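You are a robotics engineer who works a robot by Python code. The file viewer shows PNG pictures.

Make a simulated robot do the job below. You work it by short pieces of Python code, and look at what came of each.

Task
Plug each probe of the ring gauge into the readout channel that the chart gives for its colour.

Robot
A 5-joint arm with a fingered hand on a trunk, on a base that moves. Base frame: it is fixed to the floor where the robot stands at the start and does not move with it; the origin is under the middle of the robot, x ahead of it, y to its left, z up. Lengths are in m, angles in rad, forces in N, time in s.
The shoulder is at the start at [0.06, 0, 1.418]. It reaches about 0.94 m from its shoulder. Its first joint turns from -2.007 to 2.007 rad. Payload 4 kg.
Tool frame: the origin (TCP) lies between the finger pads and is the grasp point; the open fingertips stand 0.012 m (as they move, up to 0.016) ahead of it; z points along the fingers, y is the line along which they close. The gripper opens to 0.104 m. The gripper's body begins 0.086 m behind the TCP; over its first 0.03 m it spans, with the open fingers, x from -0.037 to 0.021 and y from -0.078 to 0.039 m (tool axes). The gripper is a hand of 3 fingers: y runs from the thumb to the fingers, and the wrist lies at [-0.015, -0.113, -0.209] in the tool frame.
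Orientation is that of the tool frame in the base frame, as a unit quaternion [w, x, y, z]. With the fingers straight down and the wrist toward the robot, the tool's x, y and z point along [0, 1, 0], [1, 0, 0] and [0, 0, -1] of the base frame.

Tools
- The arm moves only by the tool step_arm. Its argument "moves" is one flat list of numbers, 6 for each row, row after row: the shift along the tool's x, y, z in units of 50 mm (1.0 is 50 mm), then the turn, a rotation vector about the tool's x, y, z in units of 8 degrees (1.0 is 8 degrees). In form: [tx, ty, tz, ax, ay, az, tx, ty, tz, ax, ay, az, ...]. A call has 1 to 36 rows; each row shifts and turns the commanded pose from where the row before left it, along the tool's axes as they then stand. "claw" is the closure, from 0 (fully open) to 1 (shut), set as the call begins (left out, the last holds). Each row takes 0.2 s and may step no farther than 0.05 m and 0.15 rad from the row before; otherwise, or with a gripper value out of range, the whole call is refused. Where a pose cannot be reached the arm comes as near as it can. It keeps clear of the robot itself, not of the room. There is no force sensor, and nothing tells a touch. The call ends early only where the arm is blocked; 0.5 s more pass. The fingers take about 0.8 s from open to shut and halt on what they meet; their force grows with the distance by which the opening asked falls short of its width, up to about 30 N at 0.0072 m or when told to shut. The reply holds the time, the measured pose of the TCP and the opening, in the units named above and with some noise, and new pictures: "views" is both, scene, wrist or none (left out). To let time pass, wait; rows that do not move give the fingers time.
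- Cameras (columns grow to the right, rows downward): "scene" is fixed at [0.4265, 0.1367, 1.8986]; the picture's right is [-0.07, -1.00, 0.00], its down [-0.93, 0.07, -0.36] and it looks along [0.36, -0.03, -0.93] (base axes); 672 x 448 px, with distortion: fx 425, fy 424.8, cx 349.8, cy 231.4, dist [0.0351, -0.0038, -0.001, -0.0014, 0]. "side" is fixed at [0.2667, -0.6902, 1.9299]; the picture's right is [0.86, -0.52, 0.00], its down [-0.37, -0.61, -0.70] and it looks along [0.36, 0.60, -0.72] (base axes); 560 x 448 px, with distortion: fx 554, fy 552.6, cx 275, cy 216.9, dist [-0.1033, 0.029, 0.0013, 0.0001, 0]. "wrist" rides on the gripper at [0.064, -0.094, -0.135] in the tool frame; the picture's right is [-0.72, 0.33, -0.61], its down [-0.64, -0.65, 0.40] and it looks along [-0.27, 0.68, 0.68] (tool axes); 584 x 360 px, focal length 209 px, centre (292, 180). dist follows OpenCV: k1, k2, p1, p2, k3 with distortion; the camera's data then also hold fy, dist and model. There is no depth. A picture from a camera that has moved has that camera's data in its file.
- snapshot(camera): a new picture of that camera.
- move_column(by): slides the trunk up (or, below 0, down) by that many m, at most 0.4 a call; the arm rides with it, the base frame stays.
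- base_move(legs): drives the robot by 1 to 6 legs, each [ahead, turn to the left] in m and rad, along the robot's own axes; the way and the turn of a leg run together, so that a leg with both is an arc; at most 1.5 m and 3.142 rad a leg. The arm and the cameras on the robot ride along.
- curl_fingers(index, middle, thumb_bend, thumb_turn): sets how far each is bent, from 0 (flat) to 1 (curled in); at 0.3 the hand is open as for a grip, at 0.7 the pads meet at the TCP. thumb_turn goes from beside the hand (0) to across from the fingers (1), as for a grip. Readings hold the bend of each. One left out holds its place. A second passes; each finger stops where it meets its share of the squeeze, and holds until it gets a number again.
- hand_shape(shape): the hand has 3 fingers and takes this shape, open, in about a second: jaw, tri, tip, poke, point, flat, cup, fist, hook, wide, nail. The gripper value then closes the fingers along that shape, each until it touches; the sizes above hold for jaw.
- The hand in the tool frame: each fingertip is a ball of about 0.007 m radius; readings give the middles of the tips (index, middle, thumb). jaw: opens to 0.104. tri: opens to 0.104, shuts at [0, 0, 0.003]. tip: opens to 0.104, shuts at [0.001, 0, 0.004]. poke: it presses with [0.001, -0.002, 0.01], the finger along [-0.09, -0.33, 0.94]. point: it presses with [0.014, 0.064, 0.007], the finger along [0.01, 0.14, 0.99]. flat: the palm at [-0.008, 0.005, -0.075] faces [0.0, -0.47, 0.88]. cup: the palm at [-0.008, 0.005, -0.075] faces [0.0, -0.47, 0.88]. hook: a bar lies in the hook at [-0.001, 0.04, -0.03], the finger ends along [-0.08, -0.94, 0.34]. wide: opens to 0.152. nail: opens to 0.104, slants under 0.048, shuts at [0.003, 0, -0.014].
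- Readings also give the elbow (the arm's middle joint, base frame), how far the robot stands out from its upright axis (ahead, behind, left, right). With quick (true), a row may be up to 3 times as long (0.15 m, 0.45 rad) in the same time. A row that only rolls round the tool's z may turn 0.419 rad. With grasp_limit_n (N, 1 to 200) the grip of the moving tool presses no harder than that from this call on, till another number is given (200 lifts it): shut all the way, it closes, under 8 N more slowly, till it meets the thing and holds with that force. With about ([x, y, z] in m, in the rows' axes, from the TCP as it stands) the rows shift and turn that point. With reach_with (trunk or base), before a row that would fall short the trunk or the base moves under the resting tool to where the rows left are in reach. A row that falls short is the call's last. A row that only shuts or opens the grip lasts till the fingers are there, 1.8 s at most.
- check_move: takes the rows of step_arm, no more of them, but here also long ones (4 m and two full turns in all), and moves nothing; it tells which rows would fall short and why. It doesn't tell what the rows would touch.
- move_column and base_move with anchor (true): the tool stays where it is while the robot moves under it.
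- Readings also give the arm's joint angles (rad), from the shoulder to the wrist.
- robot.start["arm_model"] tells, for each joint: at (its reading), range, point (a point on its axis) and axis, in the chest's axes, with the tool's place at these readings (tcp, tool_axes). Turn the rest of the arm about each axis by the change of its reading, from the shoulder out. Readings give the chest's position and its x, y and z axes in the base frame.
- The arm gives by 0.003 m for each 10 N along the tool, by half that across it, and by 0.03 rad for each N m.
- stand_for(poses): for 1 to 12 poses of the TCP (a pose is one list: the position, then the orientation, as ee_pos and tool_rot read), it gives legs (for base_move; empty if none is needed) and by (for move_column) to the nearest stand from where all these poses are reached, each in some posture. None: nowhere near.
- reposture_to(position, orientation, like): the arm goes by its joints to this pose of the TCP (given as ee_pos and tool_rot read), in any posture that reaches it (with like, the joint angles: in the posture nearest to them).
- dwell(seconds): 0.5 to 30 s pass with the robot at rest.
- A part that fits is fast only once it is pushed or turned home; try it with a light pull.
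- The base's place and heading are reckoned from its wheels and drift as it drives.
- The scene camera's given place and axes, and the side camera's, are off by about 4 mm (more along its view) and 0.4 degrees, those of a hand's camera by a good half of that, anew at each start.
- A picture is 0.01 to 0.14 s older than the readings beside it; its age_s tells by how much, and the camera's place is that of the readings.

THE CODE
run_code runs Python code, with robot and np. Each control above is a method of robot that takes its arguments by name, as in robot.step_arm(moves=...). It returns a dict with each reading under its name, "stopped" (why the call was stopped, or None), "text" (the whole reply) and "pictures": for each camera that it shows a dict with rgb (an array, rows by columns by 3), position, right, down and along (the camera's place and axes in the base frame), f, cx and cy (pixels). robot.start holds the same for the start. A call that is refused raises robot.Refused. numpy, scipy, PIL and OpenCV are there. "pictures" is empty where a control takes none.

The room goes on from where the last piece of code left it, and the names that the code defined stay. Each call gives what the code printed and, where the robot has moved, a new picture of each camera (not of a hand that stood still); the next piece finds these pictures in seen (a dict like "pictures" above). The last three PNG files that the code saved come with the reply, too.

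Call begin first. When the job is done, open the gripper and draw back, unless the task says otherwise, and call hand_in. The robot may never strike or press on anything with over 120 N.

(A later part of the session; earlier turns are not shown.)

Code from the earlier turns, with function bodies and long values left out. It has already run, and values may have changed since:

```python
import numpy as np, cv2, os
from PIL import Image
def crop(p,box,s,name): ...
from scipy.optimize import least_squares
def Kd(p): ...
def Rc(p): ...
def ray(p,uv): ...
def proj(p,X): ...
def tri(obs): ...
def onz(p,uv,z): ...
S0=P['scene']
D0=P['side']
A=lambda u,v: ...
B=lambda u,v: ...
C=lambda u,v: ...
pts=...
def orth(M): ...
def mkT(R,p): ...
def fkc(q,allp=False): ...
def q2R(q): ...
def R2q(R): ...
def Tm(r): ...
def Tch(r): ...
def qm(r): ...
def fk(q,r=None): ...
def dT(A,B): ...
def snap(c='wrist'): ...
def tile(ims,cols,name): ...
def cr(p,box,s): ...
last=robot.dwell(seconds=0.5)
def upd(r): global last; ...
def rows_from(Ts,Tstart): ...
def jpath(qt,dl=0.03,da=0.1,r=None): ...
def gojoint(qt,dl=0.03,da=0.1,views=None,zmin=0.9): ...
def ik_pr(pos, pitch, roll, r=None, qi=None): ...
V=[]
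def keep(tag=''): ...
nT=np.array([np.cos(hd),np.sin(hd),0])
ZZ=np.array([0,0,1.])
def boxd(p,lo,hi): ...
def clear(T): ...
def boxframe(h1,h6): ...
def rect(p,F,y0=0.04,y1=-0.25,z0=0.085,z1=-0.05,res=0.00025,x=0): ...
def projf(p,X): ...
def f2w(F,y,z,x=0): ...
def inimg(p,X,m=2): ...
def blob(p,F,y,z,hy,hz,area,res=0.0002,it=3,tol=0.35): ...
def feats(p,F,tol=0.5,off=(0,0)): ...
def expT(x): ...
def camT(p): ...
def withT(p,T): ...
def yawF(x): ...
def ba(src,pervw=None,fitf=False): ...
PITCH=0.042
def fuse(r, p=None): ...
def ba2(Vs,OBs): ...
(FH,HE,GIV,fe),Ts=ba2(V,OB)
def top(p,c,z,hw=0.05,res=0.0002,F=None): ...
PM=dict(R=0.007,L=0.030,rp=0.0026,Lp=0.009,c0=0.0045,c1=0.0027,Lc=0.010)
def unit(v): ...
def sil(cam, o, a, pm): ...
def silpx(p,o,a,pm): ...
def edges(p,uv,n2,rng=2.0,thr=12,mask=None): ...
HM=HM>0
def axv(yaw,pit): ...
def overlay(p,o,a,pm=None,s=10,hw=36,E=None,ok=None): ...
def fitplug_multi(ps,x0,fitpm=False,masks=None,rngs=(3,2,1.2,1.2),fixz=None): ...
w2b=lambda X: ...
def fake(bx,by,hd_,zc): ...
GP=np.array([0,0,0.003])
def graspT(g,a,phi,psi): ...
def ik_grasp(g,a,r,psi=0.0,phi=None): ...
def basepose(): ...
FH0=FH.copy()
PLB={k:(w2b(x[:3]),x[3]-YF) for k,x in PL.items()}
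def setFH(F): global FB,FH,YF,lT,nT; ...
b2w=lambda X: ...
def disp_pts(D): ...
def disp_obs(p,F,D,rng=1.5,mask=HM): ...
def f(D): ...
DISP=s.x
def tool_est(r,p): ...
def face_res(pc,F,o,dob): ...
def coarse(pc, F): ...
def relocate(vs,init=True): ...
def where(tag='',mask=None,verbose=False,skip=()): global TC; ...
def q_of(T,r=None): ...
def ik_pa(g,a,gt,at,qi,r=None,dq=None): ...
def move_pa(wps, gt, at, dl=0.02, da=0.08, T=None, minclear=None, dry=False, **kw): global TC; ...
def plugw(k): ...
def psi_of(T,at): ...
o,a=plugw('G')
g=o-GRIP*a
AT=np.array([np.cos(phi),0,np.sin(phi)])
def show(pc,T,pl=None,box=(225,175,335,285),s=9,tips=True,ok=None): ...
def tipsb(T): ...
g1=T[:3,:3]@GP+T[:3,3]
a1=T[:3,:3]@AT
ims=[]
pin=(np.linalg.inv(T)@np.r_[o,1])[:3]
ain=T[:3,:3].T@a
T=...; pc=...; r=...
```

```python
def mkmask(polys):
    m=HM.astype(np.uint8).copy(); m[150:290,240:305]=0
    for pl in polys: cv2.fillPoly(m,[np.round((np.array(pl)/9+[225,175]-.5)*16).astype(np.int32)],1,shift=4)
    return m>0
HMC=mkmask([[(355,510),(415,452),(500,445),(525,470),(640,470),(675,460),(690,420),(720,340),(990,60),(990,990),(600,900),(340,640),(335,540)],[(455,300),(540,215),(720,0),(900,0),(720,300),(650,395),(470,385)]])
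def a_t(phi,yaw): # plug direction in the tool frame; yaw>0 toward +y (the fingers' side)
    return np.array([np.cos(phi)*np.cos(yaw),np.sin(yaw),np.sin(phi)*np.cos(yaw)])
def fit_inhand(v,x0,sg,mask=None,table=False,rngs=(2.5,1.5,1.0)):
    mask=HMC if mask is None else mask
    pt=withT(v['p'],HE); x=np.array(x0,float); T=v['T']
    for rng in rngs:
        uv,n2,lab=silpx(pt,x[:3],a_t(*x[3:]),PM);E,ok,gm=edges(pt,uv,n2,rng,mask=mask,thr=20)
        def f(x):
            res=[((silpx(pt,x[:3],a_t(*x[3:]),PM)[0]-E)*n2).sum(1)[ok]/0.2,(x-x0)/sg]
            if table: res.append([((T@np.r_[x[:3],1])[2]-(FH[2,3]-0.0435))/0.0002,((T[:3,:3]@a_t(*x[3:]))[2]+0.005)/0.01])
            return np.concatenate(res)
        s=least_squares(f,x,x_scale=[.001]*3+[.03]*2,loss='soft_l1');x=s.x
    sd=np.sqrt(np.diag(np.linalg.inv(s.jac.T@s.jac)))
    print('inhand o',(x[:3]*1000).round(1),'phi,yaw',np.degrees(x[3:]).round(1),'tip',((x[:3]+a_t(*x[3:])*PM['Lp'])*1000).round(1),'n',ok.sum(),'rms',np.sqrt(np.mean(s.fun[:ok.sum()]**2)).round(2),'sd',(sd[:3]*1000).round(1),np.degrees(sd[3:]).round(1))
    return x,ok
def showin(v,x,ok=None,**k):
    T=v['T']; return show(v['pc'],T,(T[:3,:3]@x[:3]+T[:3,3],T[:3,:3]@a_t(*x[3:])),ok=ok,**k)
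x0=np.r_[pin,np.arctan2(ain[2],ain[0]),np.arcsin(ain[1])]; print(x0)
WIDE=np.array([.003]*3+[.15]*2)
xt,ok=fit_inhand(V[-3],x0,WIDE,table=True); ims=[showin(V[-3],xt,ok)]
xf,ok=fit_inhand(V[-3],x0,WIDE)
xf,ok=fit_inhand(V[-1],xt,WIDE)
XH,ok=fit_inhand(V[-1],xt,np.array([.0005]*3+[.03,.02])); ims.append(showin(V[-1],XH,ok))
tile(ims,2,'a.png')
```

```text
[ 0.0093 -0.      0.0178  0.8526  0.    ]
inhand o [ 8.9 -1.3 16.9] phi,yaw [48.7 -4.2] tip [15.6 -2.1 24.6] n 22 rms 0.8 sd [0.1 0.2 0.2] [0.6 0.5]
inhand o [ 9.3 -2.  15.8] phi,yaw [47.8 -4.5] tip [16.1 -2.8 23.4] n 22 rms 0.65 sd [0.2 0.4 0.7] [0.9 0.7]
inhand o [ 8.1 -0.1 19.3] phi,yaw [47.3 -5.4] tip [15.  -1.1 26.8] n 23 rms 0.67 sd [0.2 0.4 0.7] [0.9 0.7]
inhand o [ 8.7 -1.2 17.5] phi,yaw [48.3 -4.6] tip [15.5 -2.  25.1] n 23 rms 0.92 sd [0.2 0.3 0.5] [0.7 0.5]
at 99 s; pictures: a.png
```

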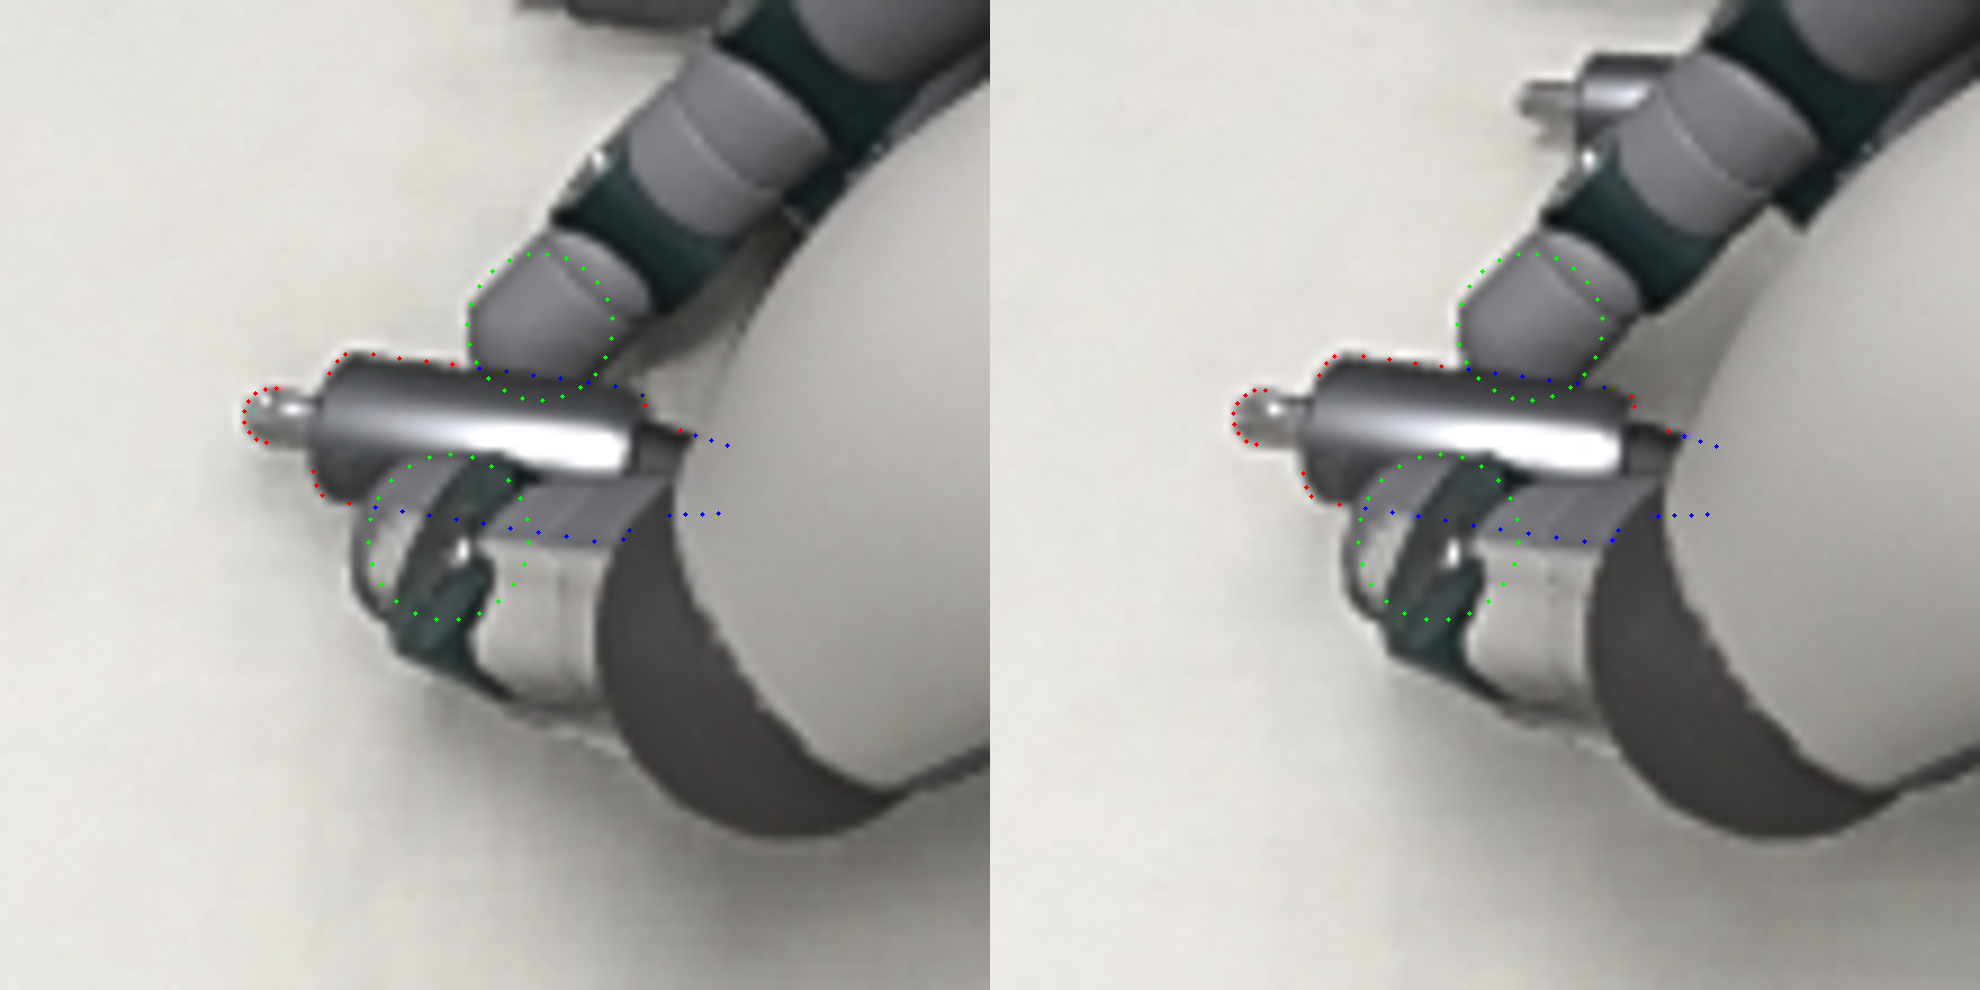

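```python
XH=0.5*(XH+xt)
def tipt(x): return x[:3]+a_t(*x[3:])*PM['Lp']
def sock(i,x=0,dy=0,dz=0): return b2w([x,-PITCH*(i-1)+dy,dz])
def state(T,x,i):
    t=w2b(T[:3,:3]@tipt(x)+T[:3,3])-[0,-PITCH*(i-1),0]; a=FH[:3,:3].T@T[:3,:3]@a_t(*x[3:])
    print('tip rel socket mm',(t*1000).round(2),'yaw,pitch deg',np.degrees([np.arctan2(a[1],a[0]),np.arcsin(a[2])]).round(1),'psi',psi_of(T,None or AT).round(1)); return t
wps=[(sock(4,-0.07,0.005,0.0),nT),(sock(4,-0.015),nT)]
move_pa(wps+[(sock(4,0.011),nT)],tipt(XH),a_t(*XH[3:]),dry=True)
r=move_pa(wps,tipt(XH),a_t(*XH[3:]),dl=0.012,minclear=(0.015,0.03,0.01)); upd(robot.dwell(seconds=0.6))
T,pc=where('front',mask=HMC,verbose=True); print(last['gripper_width'],last['fingertips'])
x,ok=fit_inhand(V[-1],XH,np.array([.0005]*3+[.03,.02])); state(T,x,4)
Image.fromarray(showin(V[-1],x,ok,box=(190,150,340,290),s=8)).save('a.png')
Image.fromarray(cr(snap('side')[0],(310,200,430,320),9)).save('b.png')
```

```text
rows 10 clear [0.005 0.069 0.024] q [0.6731 1.0839 1.1727 0.1147 1.4053]
where n 9 20 rms 0.66 corr [-0.0004 -0.0003  0.0001  0.0012 -0.0002  0.0003]
0.0144 [[0.0013, 0.011, 0.0028], [-0.0088, -0.0021, -0.0587], [0.0007, -0.0132, 0.0022]]
inhand o [ 9.3 -0.7 17.3] phi,yaw [46.3 -1.9] tip [16.3 -1.  24.7] n 22 rms 0.69 sd [0.2 0.3 0.4] [0.9 0.8]
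tip rel socket mm [-14.76   0.23   1.39] yaw,pitch deg [-2.9  1.4] psi 18.4
at 102 s; pictures: scene, wrist, side, a.png, b.png
```

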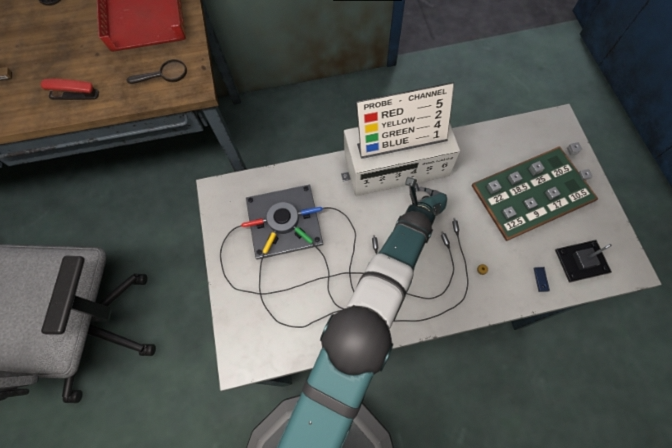

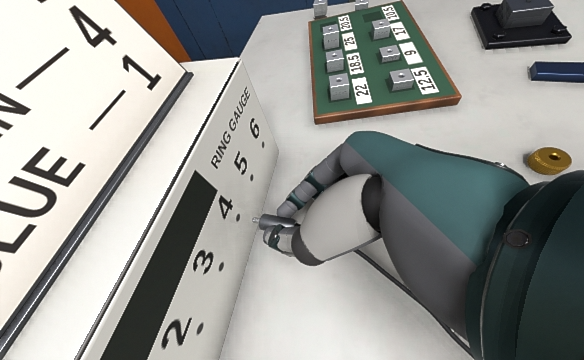

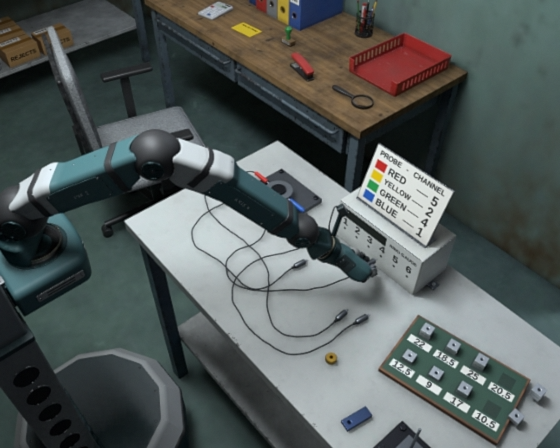

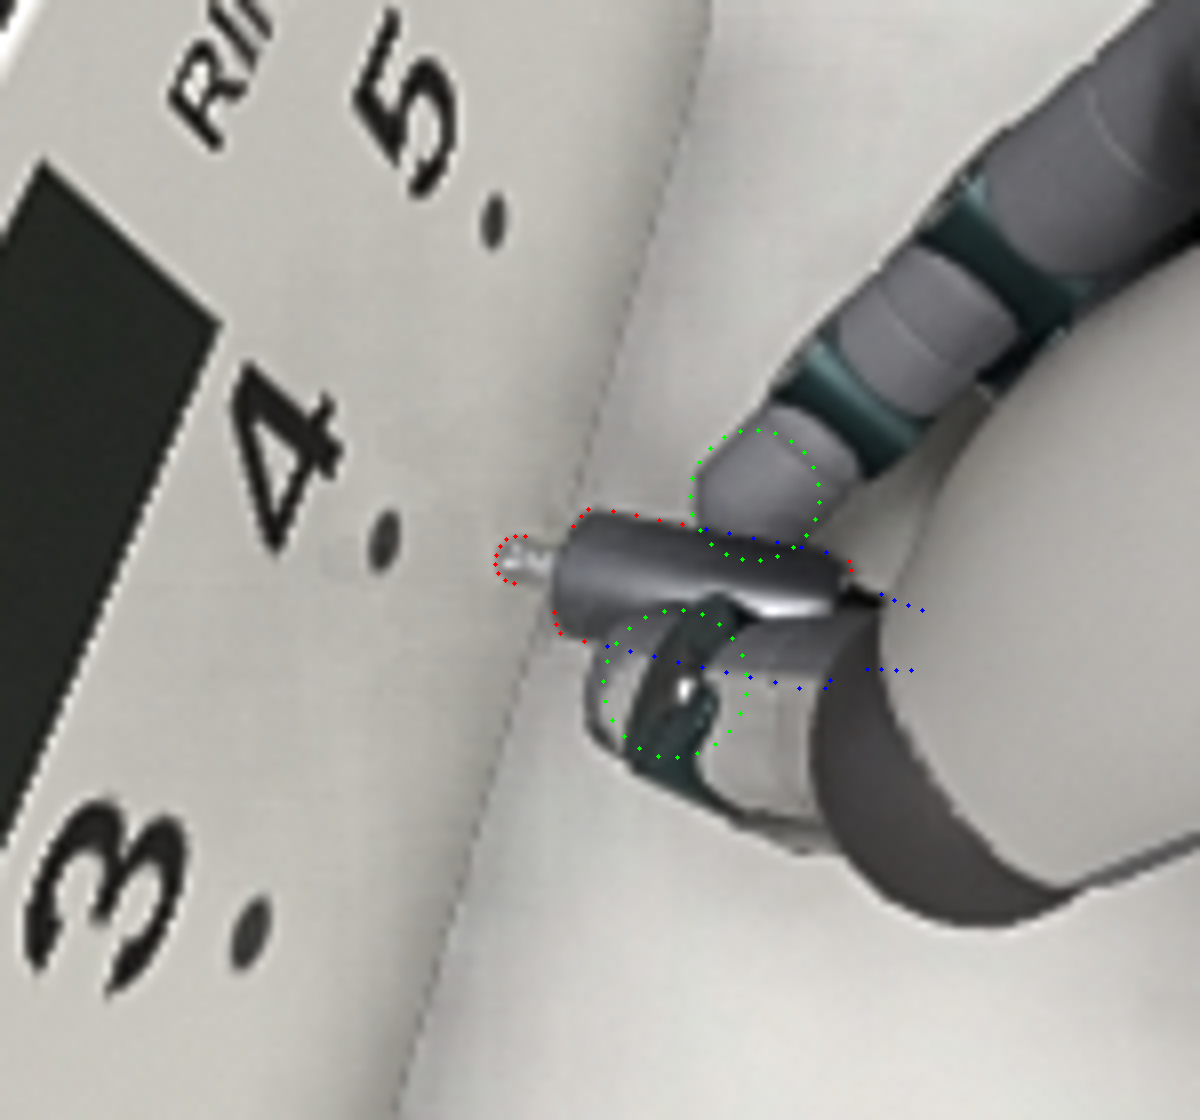

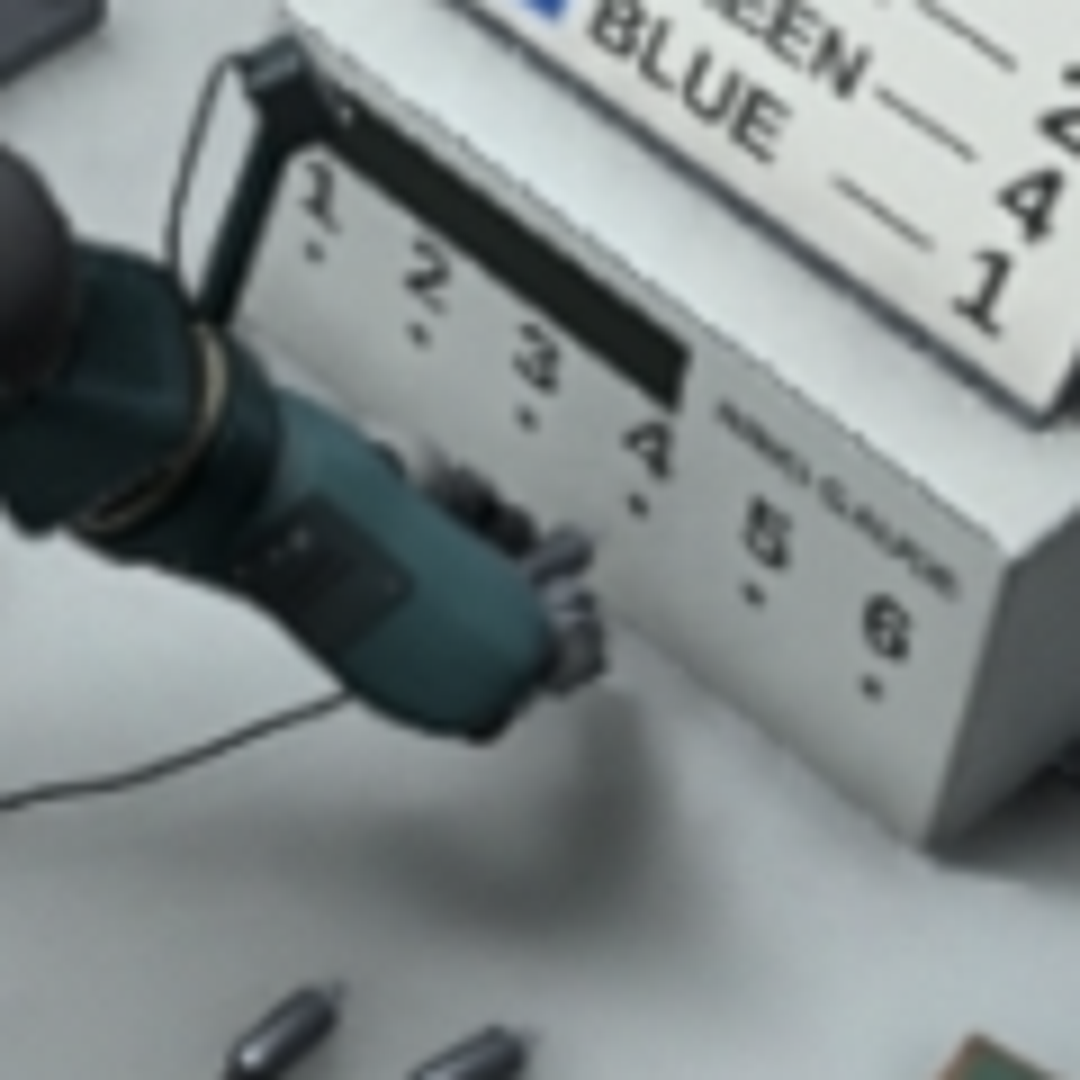

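```python
def avgpic(c,n=4):
    ps=[snap(c)[0] for _ in range(n)]; p=dict(ps[0]); p['rgb']=np.mean([q['rgb'] for q in ps],0).round().astype(np.uint8); return p
def calib_fixed(p0,off0):
    Tc=camT(p0); x=np.zeros(6)
    # start from hand picks
    X=np.array([f2w(FH0,-PITCH*i,0) for i in range(6)]+[f2w(FH0,*PLB[k][0][1:],PLB[k][0][0])-0.014*axv(PLB[k][1]+np.arctan2(FH0[1,0],FH0[0,0]),0) for k in 'YGRB'])
    U=np.array([pts[k][off0] for k in ['s1','s2','s3','s4','s5','s6','p1','p2','p3','p4']])
    pri=np.array([.005,.005,.01,.007,.007,.007])
    x=least_squares(lambda x:np.r_[((projf(withT(p0,Tc@expT(x)),X)-U)/0.5).ravel(),x/pri],x,x_scale=.001).x
    y0=np.arctan2(FH0[1,0],FH0[0,0]); pls=[(f2w(FH0,*PLB[k][0][1:],PLB[k][0][0]),axv(PLB[k][1]+y0,0)) for k in 'YGRB']
    for it in range(3):
        pc=withT(p0,Tc@expT(x)); dob=disp_obs(pc,FH0,DISP,mask=None); o=feats(pc,FH0,tol=0.7); EE=[]
        for o_,a_ in pls:
            uv,n2,lab=silpx(pc,o_,a_,PM);E,ok,gm=edges(pc,uv,n2,1.2,thr=25);ok&=np.array([l[0]=='b' for l in lab]);EE.append((E,n2,ok))
        def f(x):
            pc=withT(p0,Tc@expT(x));return np.concatenate([face_res(pc,FH0,o,dob)*0.6]+[((silpx(pc,*pl,PM)[0]-E)*n2).sum(1)[ok]/0.4 for pl,(E,n2,ok) in zip(pls,EE)]+[x/pri])
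        s=least_squares(f,x,x_scale=.001,loss='soft_l1');x=s.x
    print(x,len(o),np.sqrt(np.mean(s.fun**2)));return Tc@expT(x)
TSIDE=calib_fixed(dict(D0),1); TSCENE=calib_fixed(dict(S0),0)
def fixedpic(c):
    p=avgpic(c); return withT(p,FH@np.linalg.inv(FH0)@(TSIDE if c=='side' else TSCENE))
def showfix(p,o,a,i,s=20,hw=22):
    c=np.round(projf(p,o)[0]).astype(int); box=(c[0]-hw,c[1]-hw,c[0]+hw,c[1]+hw); im=cr(p,box,s).copy(); px=lambda u:tuple(np.round((u-box[:2]+.5)*s-.5).astype(int))
    for u in silpx(p,o,a,PM)[0]: cv2.circle(im,px(u),2,(255,0,0),-1)
    for j in range(1,7): cv2.circle(im,px(projf(p,sock(j))[0]),3,(0,255,0),-1)
    return im
XH=x
r=move_pa([(sock(4,-0.004),nT)],tipt(XH),a_t(*XH[3:]),dl=0.004); upd(robot.dwell(seconds=0.6))
T,pc=where('front',mask=HMC,verbose=True); print(last['gripper_width'],last['fingertips'])
x,ok=fit_inhand(V[-1],XH,np.array([.0005]*3+[.03,.02])); state(T,x,4)
ps=fixedpic('side')
tile([showin(V[-1],x,ok,box=(210,170,320,280),s=8),showfix(ps,T[:3,:3]@x[:3]+T[:3,3],T[:3,:3]@a_t(*x[3:]),4)],2,'a.png')
```

```text
[ 0.0021  0.0023 -0.0029  0.0067  0.0017 -0.0004] 11 1.4882915769515508
[ 0.0009 -0.0064  0.0124 -0.0135 -0.0012 -0.0022] 5 1.1985201777280037
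where n 8 20 rms 0.71 corr [ 0.     -0.0005 -0.0003  0.0014  0.0001  0.0008]
0.0144 [[0.0013, 0.011, 0.0028], [-0.0088, -0.0021, -0.0587], [0.0007, -0.0132, 0.0022]]
inhand o [ 9.3 -0.5 17.5] phi,yaw [46.7 -1.4] tip [16.3 -0.8 24.9] n 23 rms 0.73 sd [0.1 0.2 0.4] [0.8 0.5]
tip rel socket mm [-2.87 -1.31  0.33] yaw,pitch deg [-0.5 -0.6] psi 16.4
at 104 s; pictures: scene, wrist, side, a.png
```

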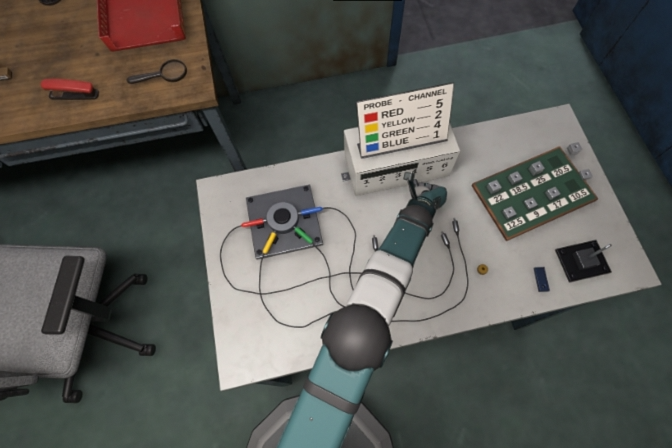

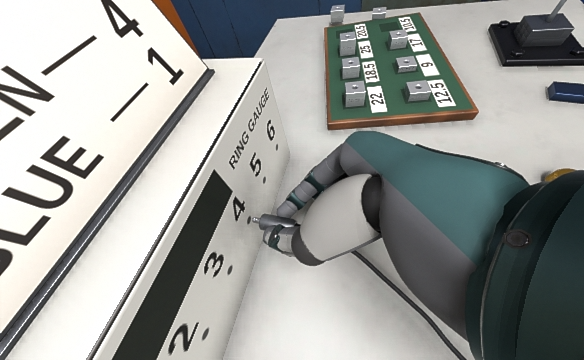

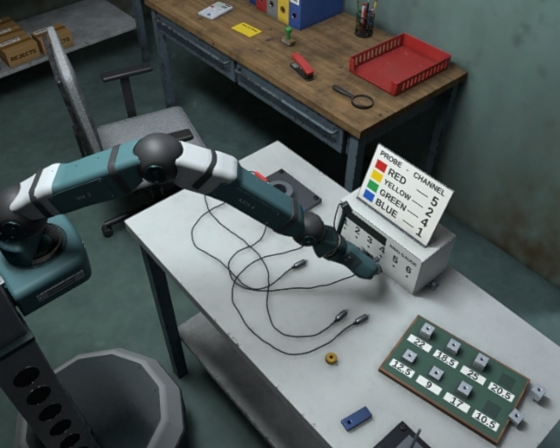

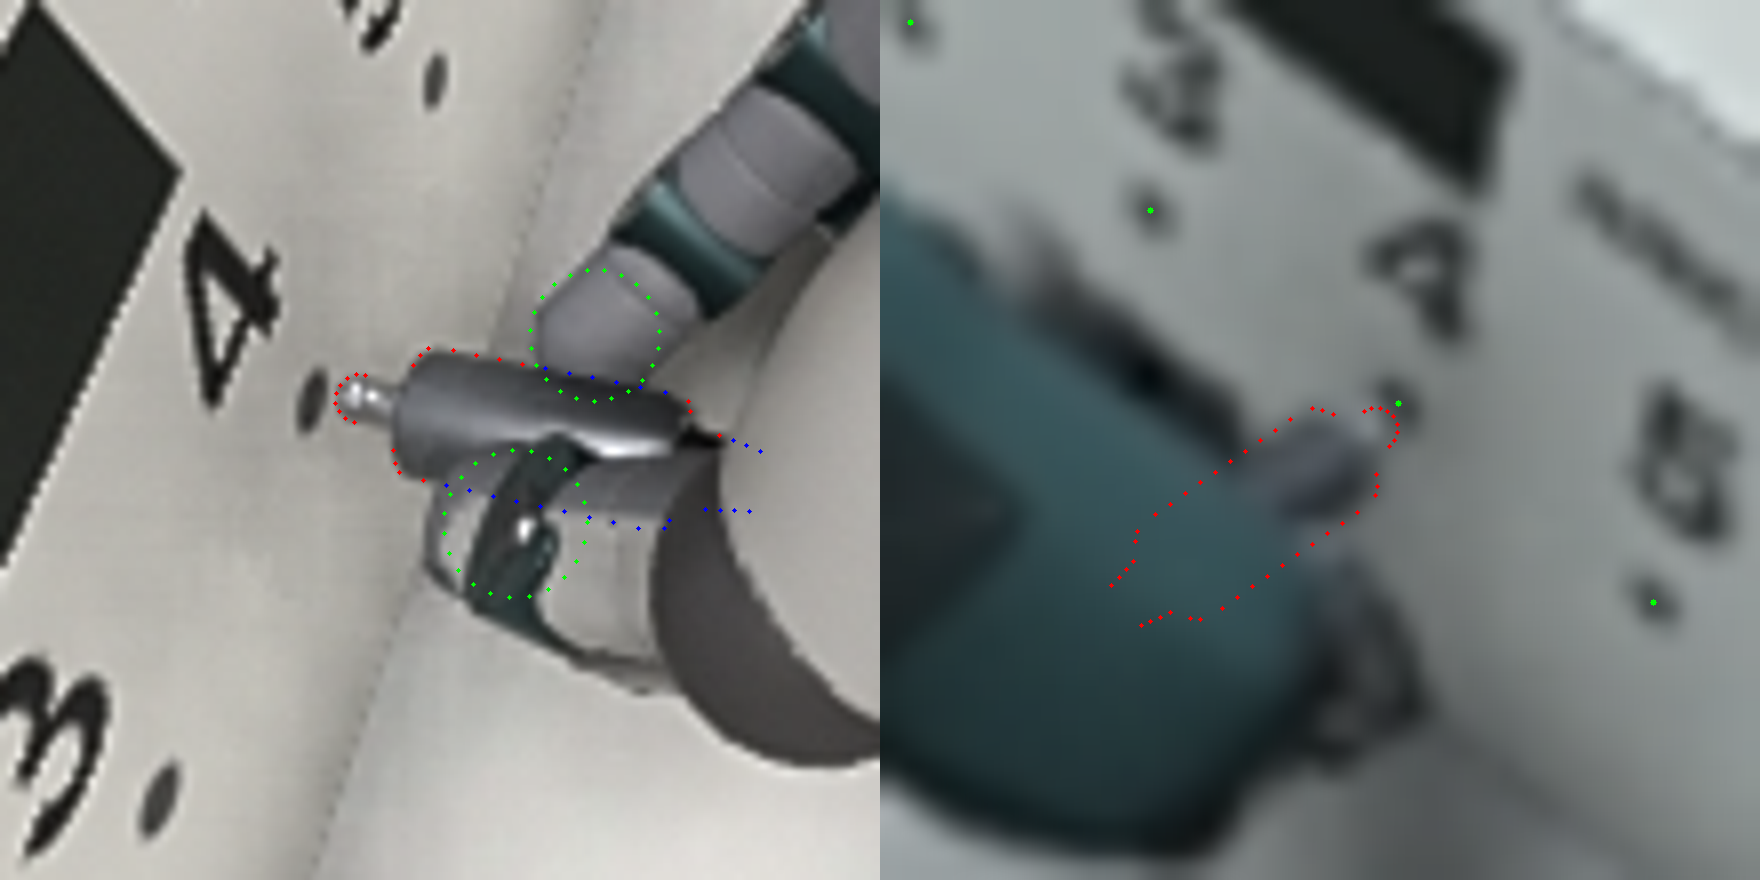

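```python
TIGHT=np.array([.0005]*3+[.03,.02])
def look(i,sg=TIGHT,skip=True,upd_=True):
    global XH,T,pc,ok
    upd(robot.dwell(seconds=0.5))
    T,pc=where('ins',mask=HMC,skip=[('h',i)] if skip else ())
    x,ok=fit_inhand(V[-1],XH,sg,mask=HMC); t=state(T,x,i); print('   width',last['gripper_width'],last['fingertips'][0],last['fingertips'][2])
    if upd_: XH=x
    return t,showin(V[-1],x,ok,box=(210,170,320,280),s=8)
XH=x; ims=[]
for k in range(2):
    r=move_pa([(sock(4,-0.003),nT)],tipt(XH),a_t(*XH[3:]),dl=0.004)
    t,im=look(4); ims.append(im)
    if np.hypot(t[1],t[2])<0.0004: break
tile(ims,2,'a.png')
```

```text
inhand o [ 9.3 -0.4 17.8] phi,yaw [46.5 -1.6] tip [16.3 -0.7 25.2] n 23 rms 0.56 sd [0.1 0.3 0.4] [0.7 0.5]
tip rel socket mm [-3.06 -0.21 -0.72] yaw,pitch deg [0.1 0.3] psi 15.2
   width 0.0144 [0.0013, 0.011, 0.0028] [0.0007, -0.0132, 0.0022]
inhand o [ 8.9 -0.9 18.5] phi,yaw [47.4 -3.5] tip [15.8 -1.5 26. ] n 22 rms 0.55 sd [0.2 0.3 0.5] [0.8 0.6]
tip rel socket mm [-2.75  1.91 -0.79] yaw,pitch deg [ 2.1 -0.5] psi 15.7
   width 0.0122 [0.0008, 0.0123, 0.0039] [0.0004, -0.0124, 0.0019]
at 106 s; pictures: scene, wrist, side, a.png
```

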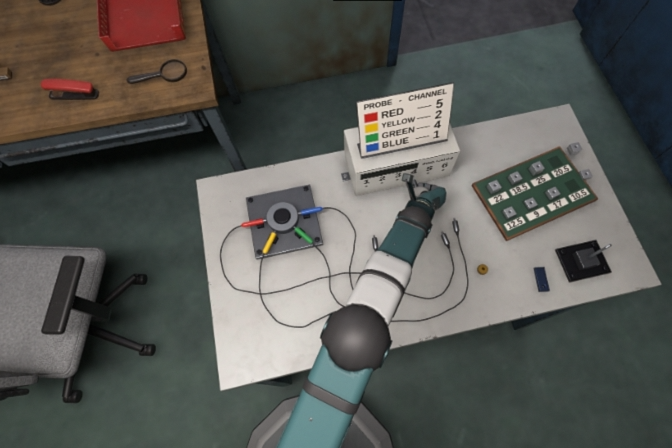

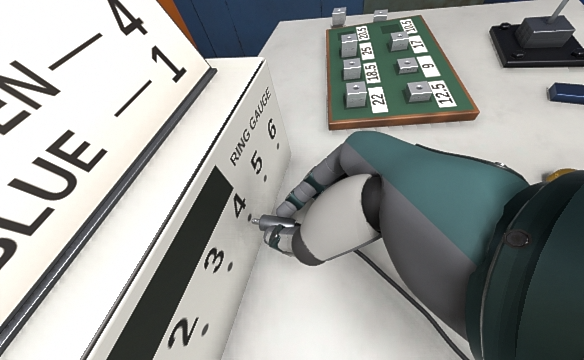

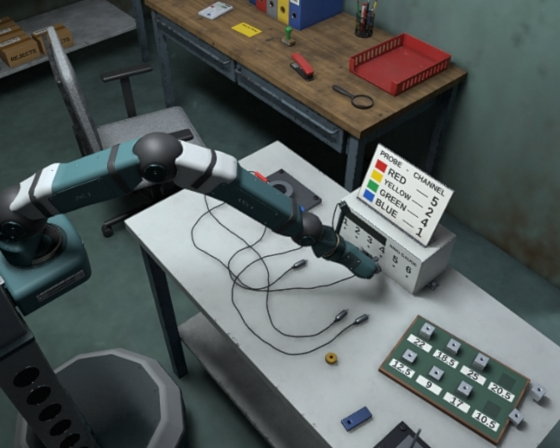

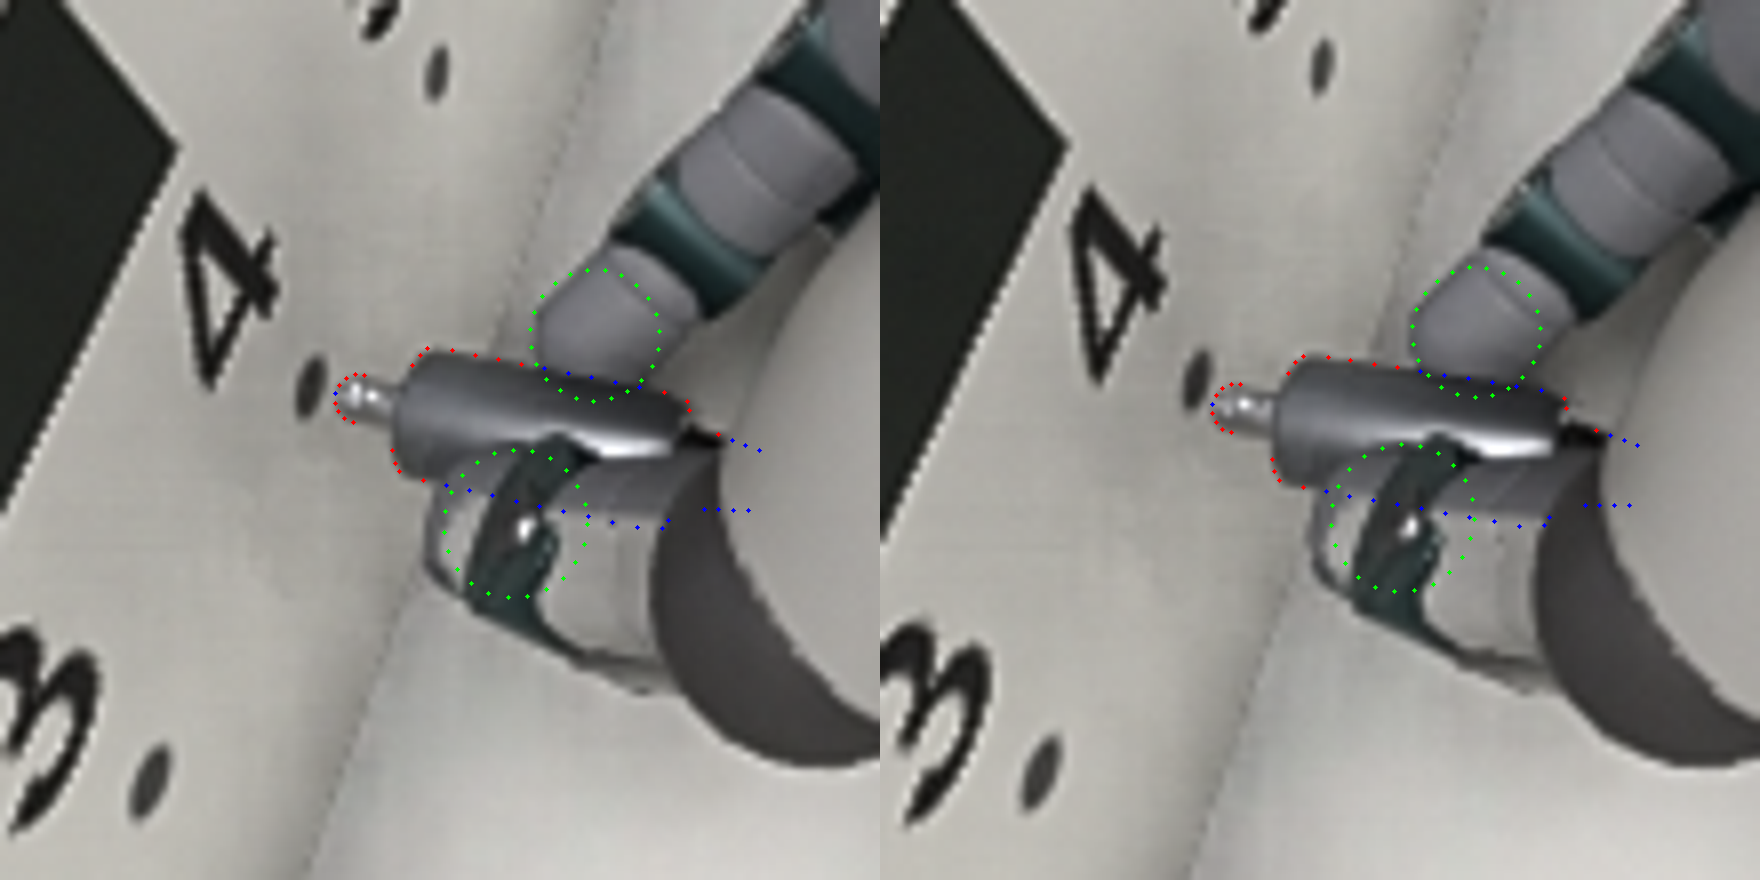

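```python
def fit2(v,ps,x0,sg,mask=None,use_side=True):
    mask=HMC if mask is None else mask
    pt=withT(v['p'],HE); x=np.array(x0,float); T=v['T']; pst=withT(ps,np.linalg.inv(T)@camT(ps))
    for rng in (2.5,1.5,1.0):
        uv,n2,lab=silpx(pt,x[:3],a_t(*x[3:]),PM);E,ok,gm=edges(pt,uv,n2,rng,mask=mask,thr=20)
        uv_,n2_,lab_=silpx(pst,x[:3],a_t(*x[3:]),PM);E_,ok_,gm_=edges(pst,uv_,n2_,1.0,thr=15)
        ok_&=np.array([(l[0]=='b' and k<6) for k,l in enumerate(lab_)])
        def f(x):
            a=a_t(*x[3:]); yg=x[1]-a[1]*(x[:3]-GP)@a
            return np.concatenate([((silpx(pt,x[:3],a,PM)[0]-E)*n2).sum(1)[ok]/0.2,((silpx(pst,x[:3],a,PM)[0]-E_)*n2_).sum(1)[ok_]/0.3*use_side,(x-x0)/sg,[(yg-YG)/0.0004]])
        s=least_squares(f,x,x_scale=[.001]*3+[.03]*2,loss='soft_l1');x=s.x
    print('fit2 o',(x[:3]*1000).round(1),'phi,yaw',np.degrees(x[3:]).round(1),'n',ok.sum(),ok_.sum(),'side res',(s.fun[ok.sum():ok.sum()+ok_.sum()]*0.3).round(2))
    return x,ok
YG=0.0
r=move_pa([(sock(4,-0.003),nT)],tipt(XH),a_t(*XH[3:]),dl=0.004)
t,im=look(4,upd_=False); ps=fixedpic('side')
x,ok=fit2(V[-1],ps,XH,WIDE); state(T,x,4)
tile([im,showfix(ps,T[:3,:3]@x[:3]+T[:3,3],T[:3,:3]@a_t(*x[3:]),4)],2,'a.png')
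```

```text
inhand o [ 8.5 -1.5 18.7] phi,yaw [47.3 -5. ] tip [15.4 -2.4 26.1] n 22 rms 0.74 sd [0.2 0.3 0.4] [0.9 0.7]
tip rel socket mm [-2.67  0.99 -0.47] yaw,pitch deg [1.7 0.7] psi 17.8
   width 0.0111 [0.0015, 0.011, 0.0038] [0.0007, -0.0117, 0.002]
fit2 o [ 8.7 -1.8 18.1] phi,yaw [47.1 -5.2] n 23 5 side res [-0.    0.2   0.    0.2   0.39]
tip rel socket mm [-2.93  1.19  0.14] yaw,pitch deg [1.8 0.9] psi 17.8
at 107 s; pictures: scene, wrist, side, a.png
```

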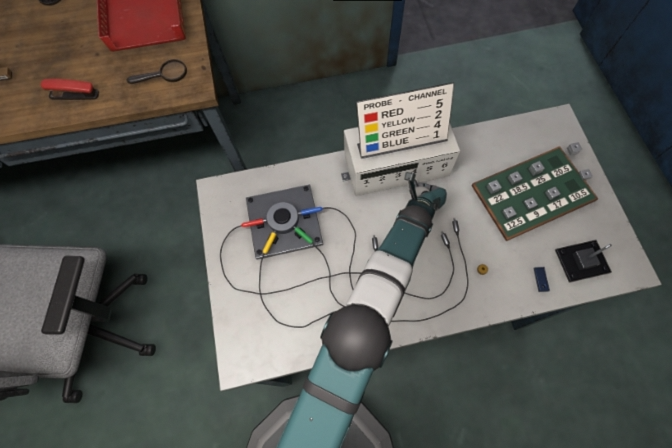

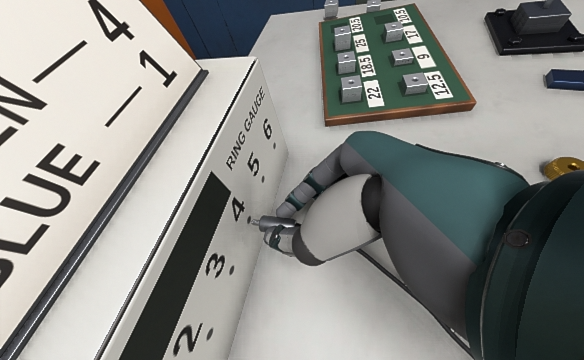

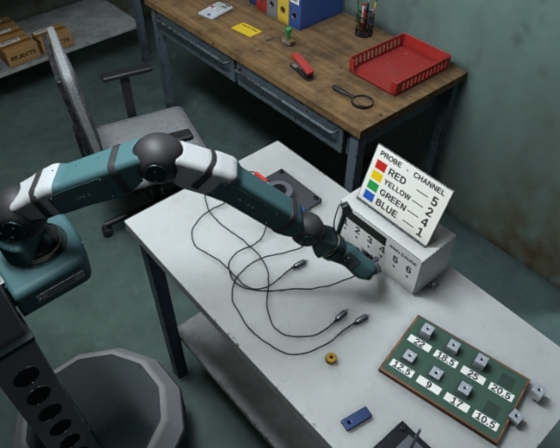

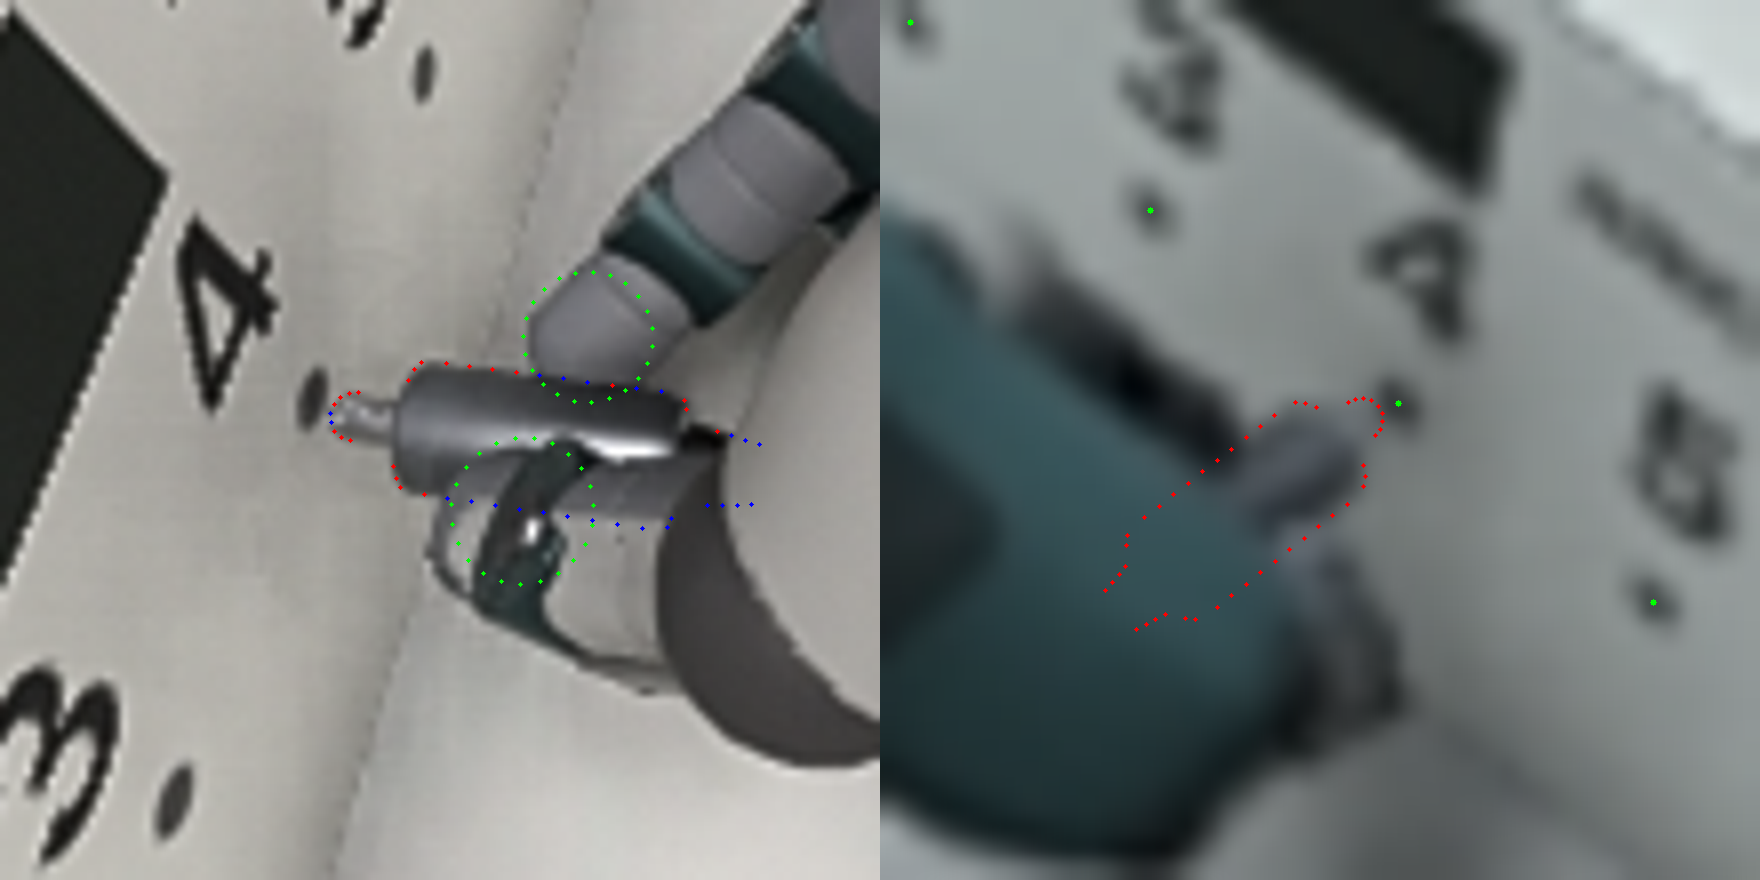

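```python
XH=x
acur=T[:3,:3]@a_t(*XH[3:]); 
r=move_pa([(sock(4,-0.002,-0.0003,0.0003),unit(acur+nT)),(sock(4,0.0105,-0.0003,0.0003),unit(acur+nT))],tipt(XH),a_t(*XH[3:]),dl=0.0035,views='wrist'); Tw=TC.copy()
print(r['text'])
T,pc=where('ins',mask=HMC,skip=[('h',4)]); print('miss (box axes)',FH[:3,:3].T@(T[:3,3]-Tw[:3,3])*1000); state(T,XH,4)
ps=fixedpic('side')
tile([showin(V[-1],XH,box=(210,170,320,280),s=8),showfix(ps,T[:3,:3]@XH[:3]+T[:3,3],T[:3,:3]@a_t(*XH[3:]),4)],2,'a.png')
```

```text
time_s: 108.6
ee_pos: [0.9298, -0.0611, 0.8956]
tool_rot: [-0.176, 0.91, -0.027, 0.375]
gripper_width: 0.0001
shape: tip
bend: [0.69, 0.93, 0.7, 1.0]
fingertips: [[0.0023, 0.0048, 0.004], [-0.0092, -0.0034, -0.0474], [-0.0011, -0.0068, 0.004]]
joint angles: [0.679, 1.087, 0.0, 1.154, 0.0, 0.147, 1.388]
elbow: [0.4992, 0.1271, 1.2523]
joints allow a turn about the tool's z of: [0.524, 0.0]
trunk travel left (down, up): [-0.64, 0.35]
robot x, y, heading: [0.1599, 0.2663, 0.185]
stands out: [0.712, 0.286, 0.326, 0.521]
chest position: [0.1609, 0.2654, 1.1274]
chest axes: [[0.983, 0.1836, 0.0], [-0.1836, 0.983, 0.0], [0.0, 0.0, 1.0]]
miss (box axes) [-1.4292 -0.7872 -0.0648]
tip rel socket mm [ 9.07 -1.15  0.23] yaw,pitch deg [0.7 0.4] psi 19.9
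at 109 s; pictures: scene, wrist, side, a.png
```

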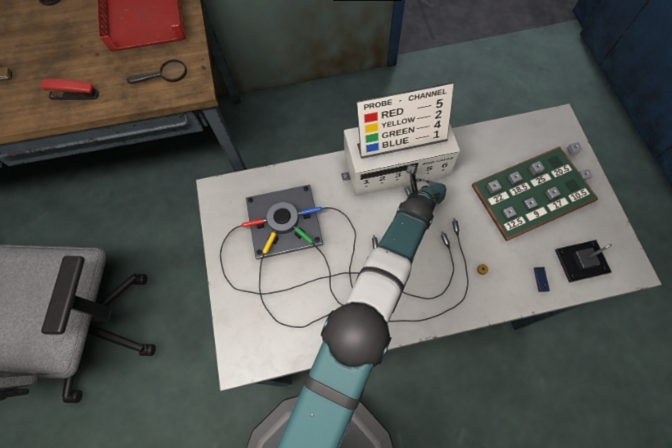

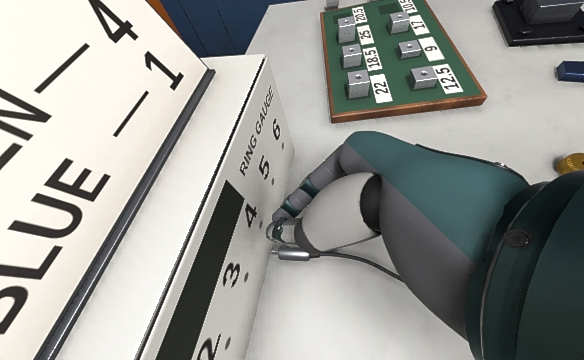

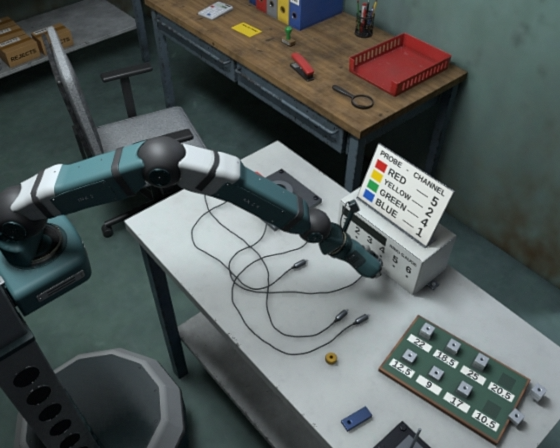

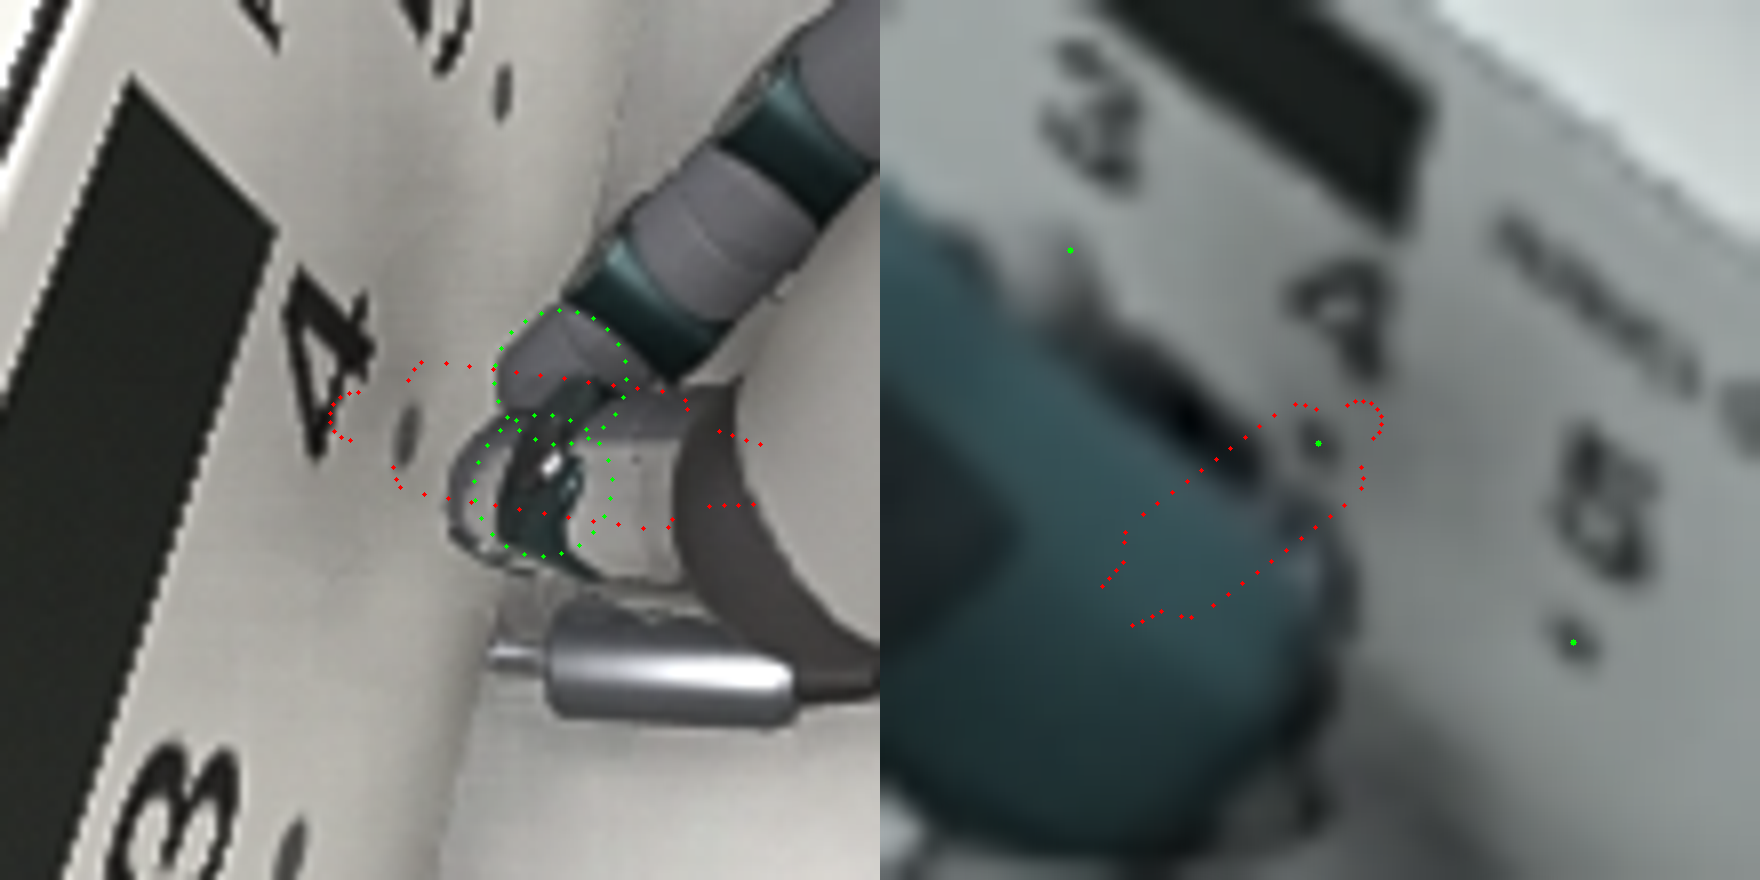

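```python
g1=T[:3,:3]@GP+T[:3,3]
r=move_pa([(g1-0.05*nT+[0,0,0.02],nT)],GP,AT,dl=0.015); upd(robot.dwell(seconds=0.5))
r=upd(robot.hand_shape(shape='nail')); r=upd(robot.step_arm(moves=[0]*6,claw=0.72,grasp_limit_n=200)); print(r['gripper_width'],r['bend'],r['fingertips'])
T,pc=where('look',verbose=True)
Image.fromarray(show(pc,T,box=(190,150,390,330),s=6)).save('a.png')
c=b2w([-0.03,-0.12,0]); Image.fromarray(top(pc,c,0.8468,0.06,0.0002)).save('b.png')
```

```text
0.0289 [0.71, 0.93, 0.5, 1.0] [[0.0017, 0.0211, -0.0145], [-0.0092, -0.0049, -0.0474], [0.0019, -0.0221, -0.0148]]
where n 10 22 rms 0.47 corr [ 0.0002 -0.0004  0.0001  0.0009 -0.0002  0.001 ]
at 114 s; pictures: scene, wrist, side, a.png, b.png
```

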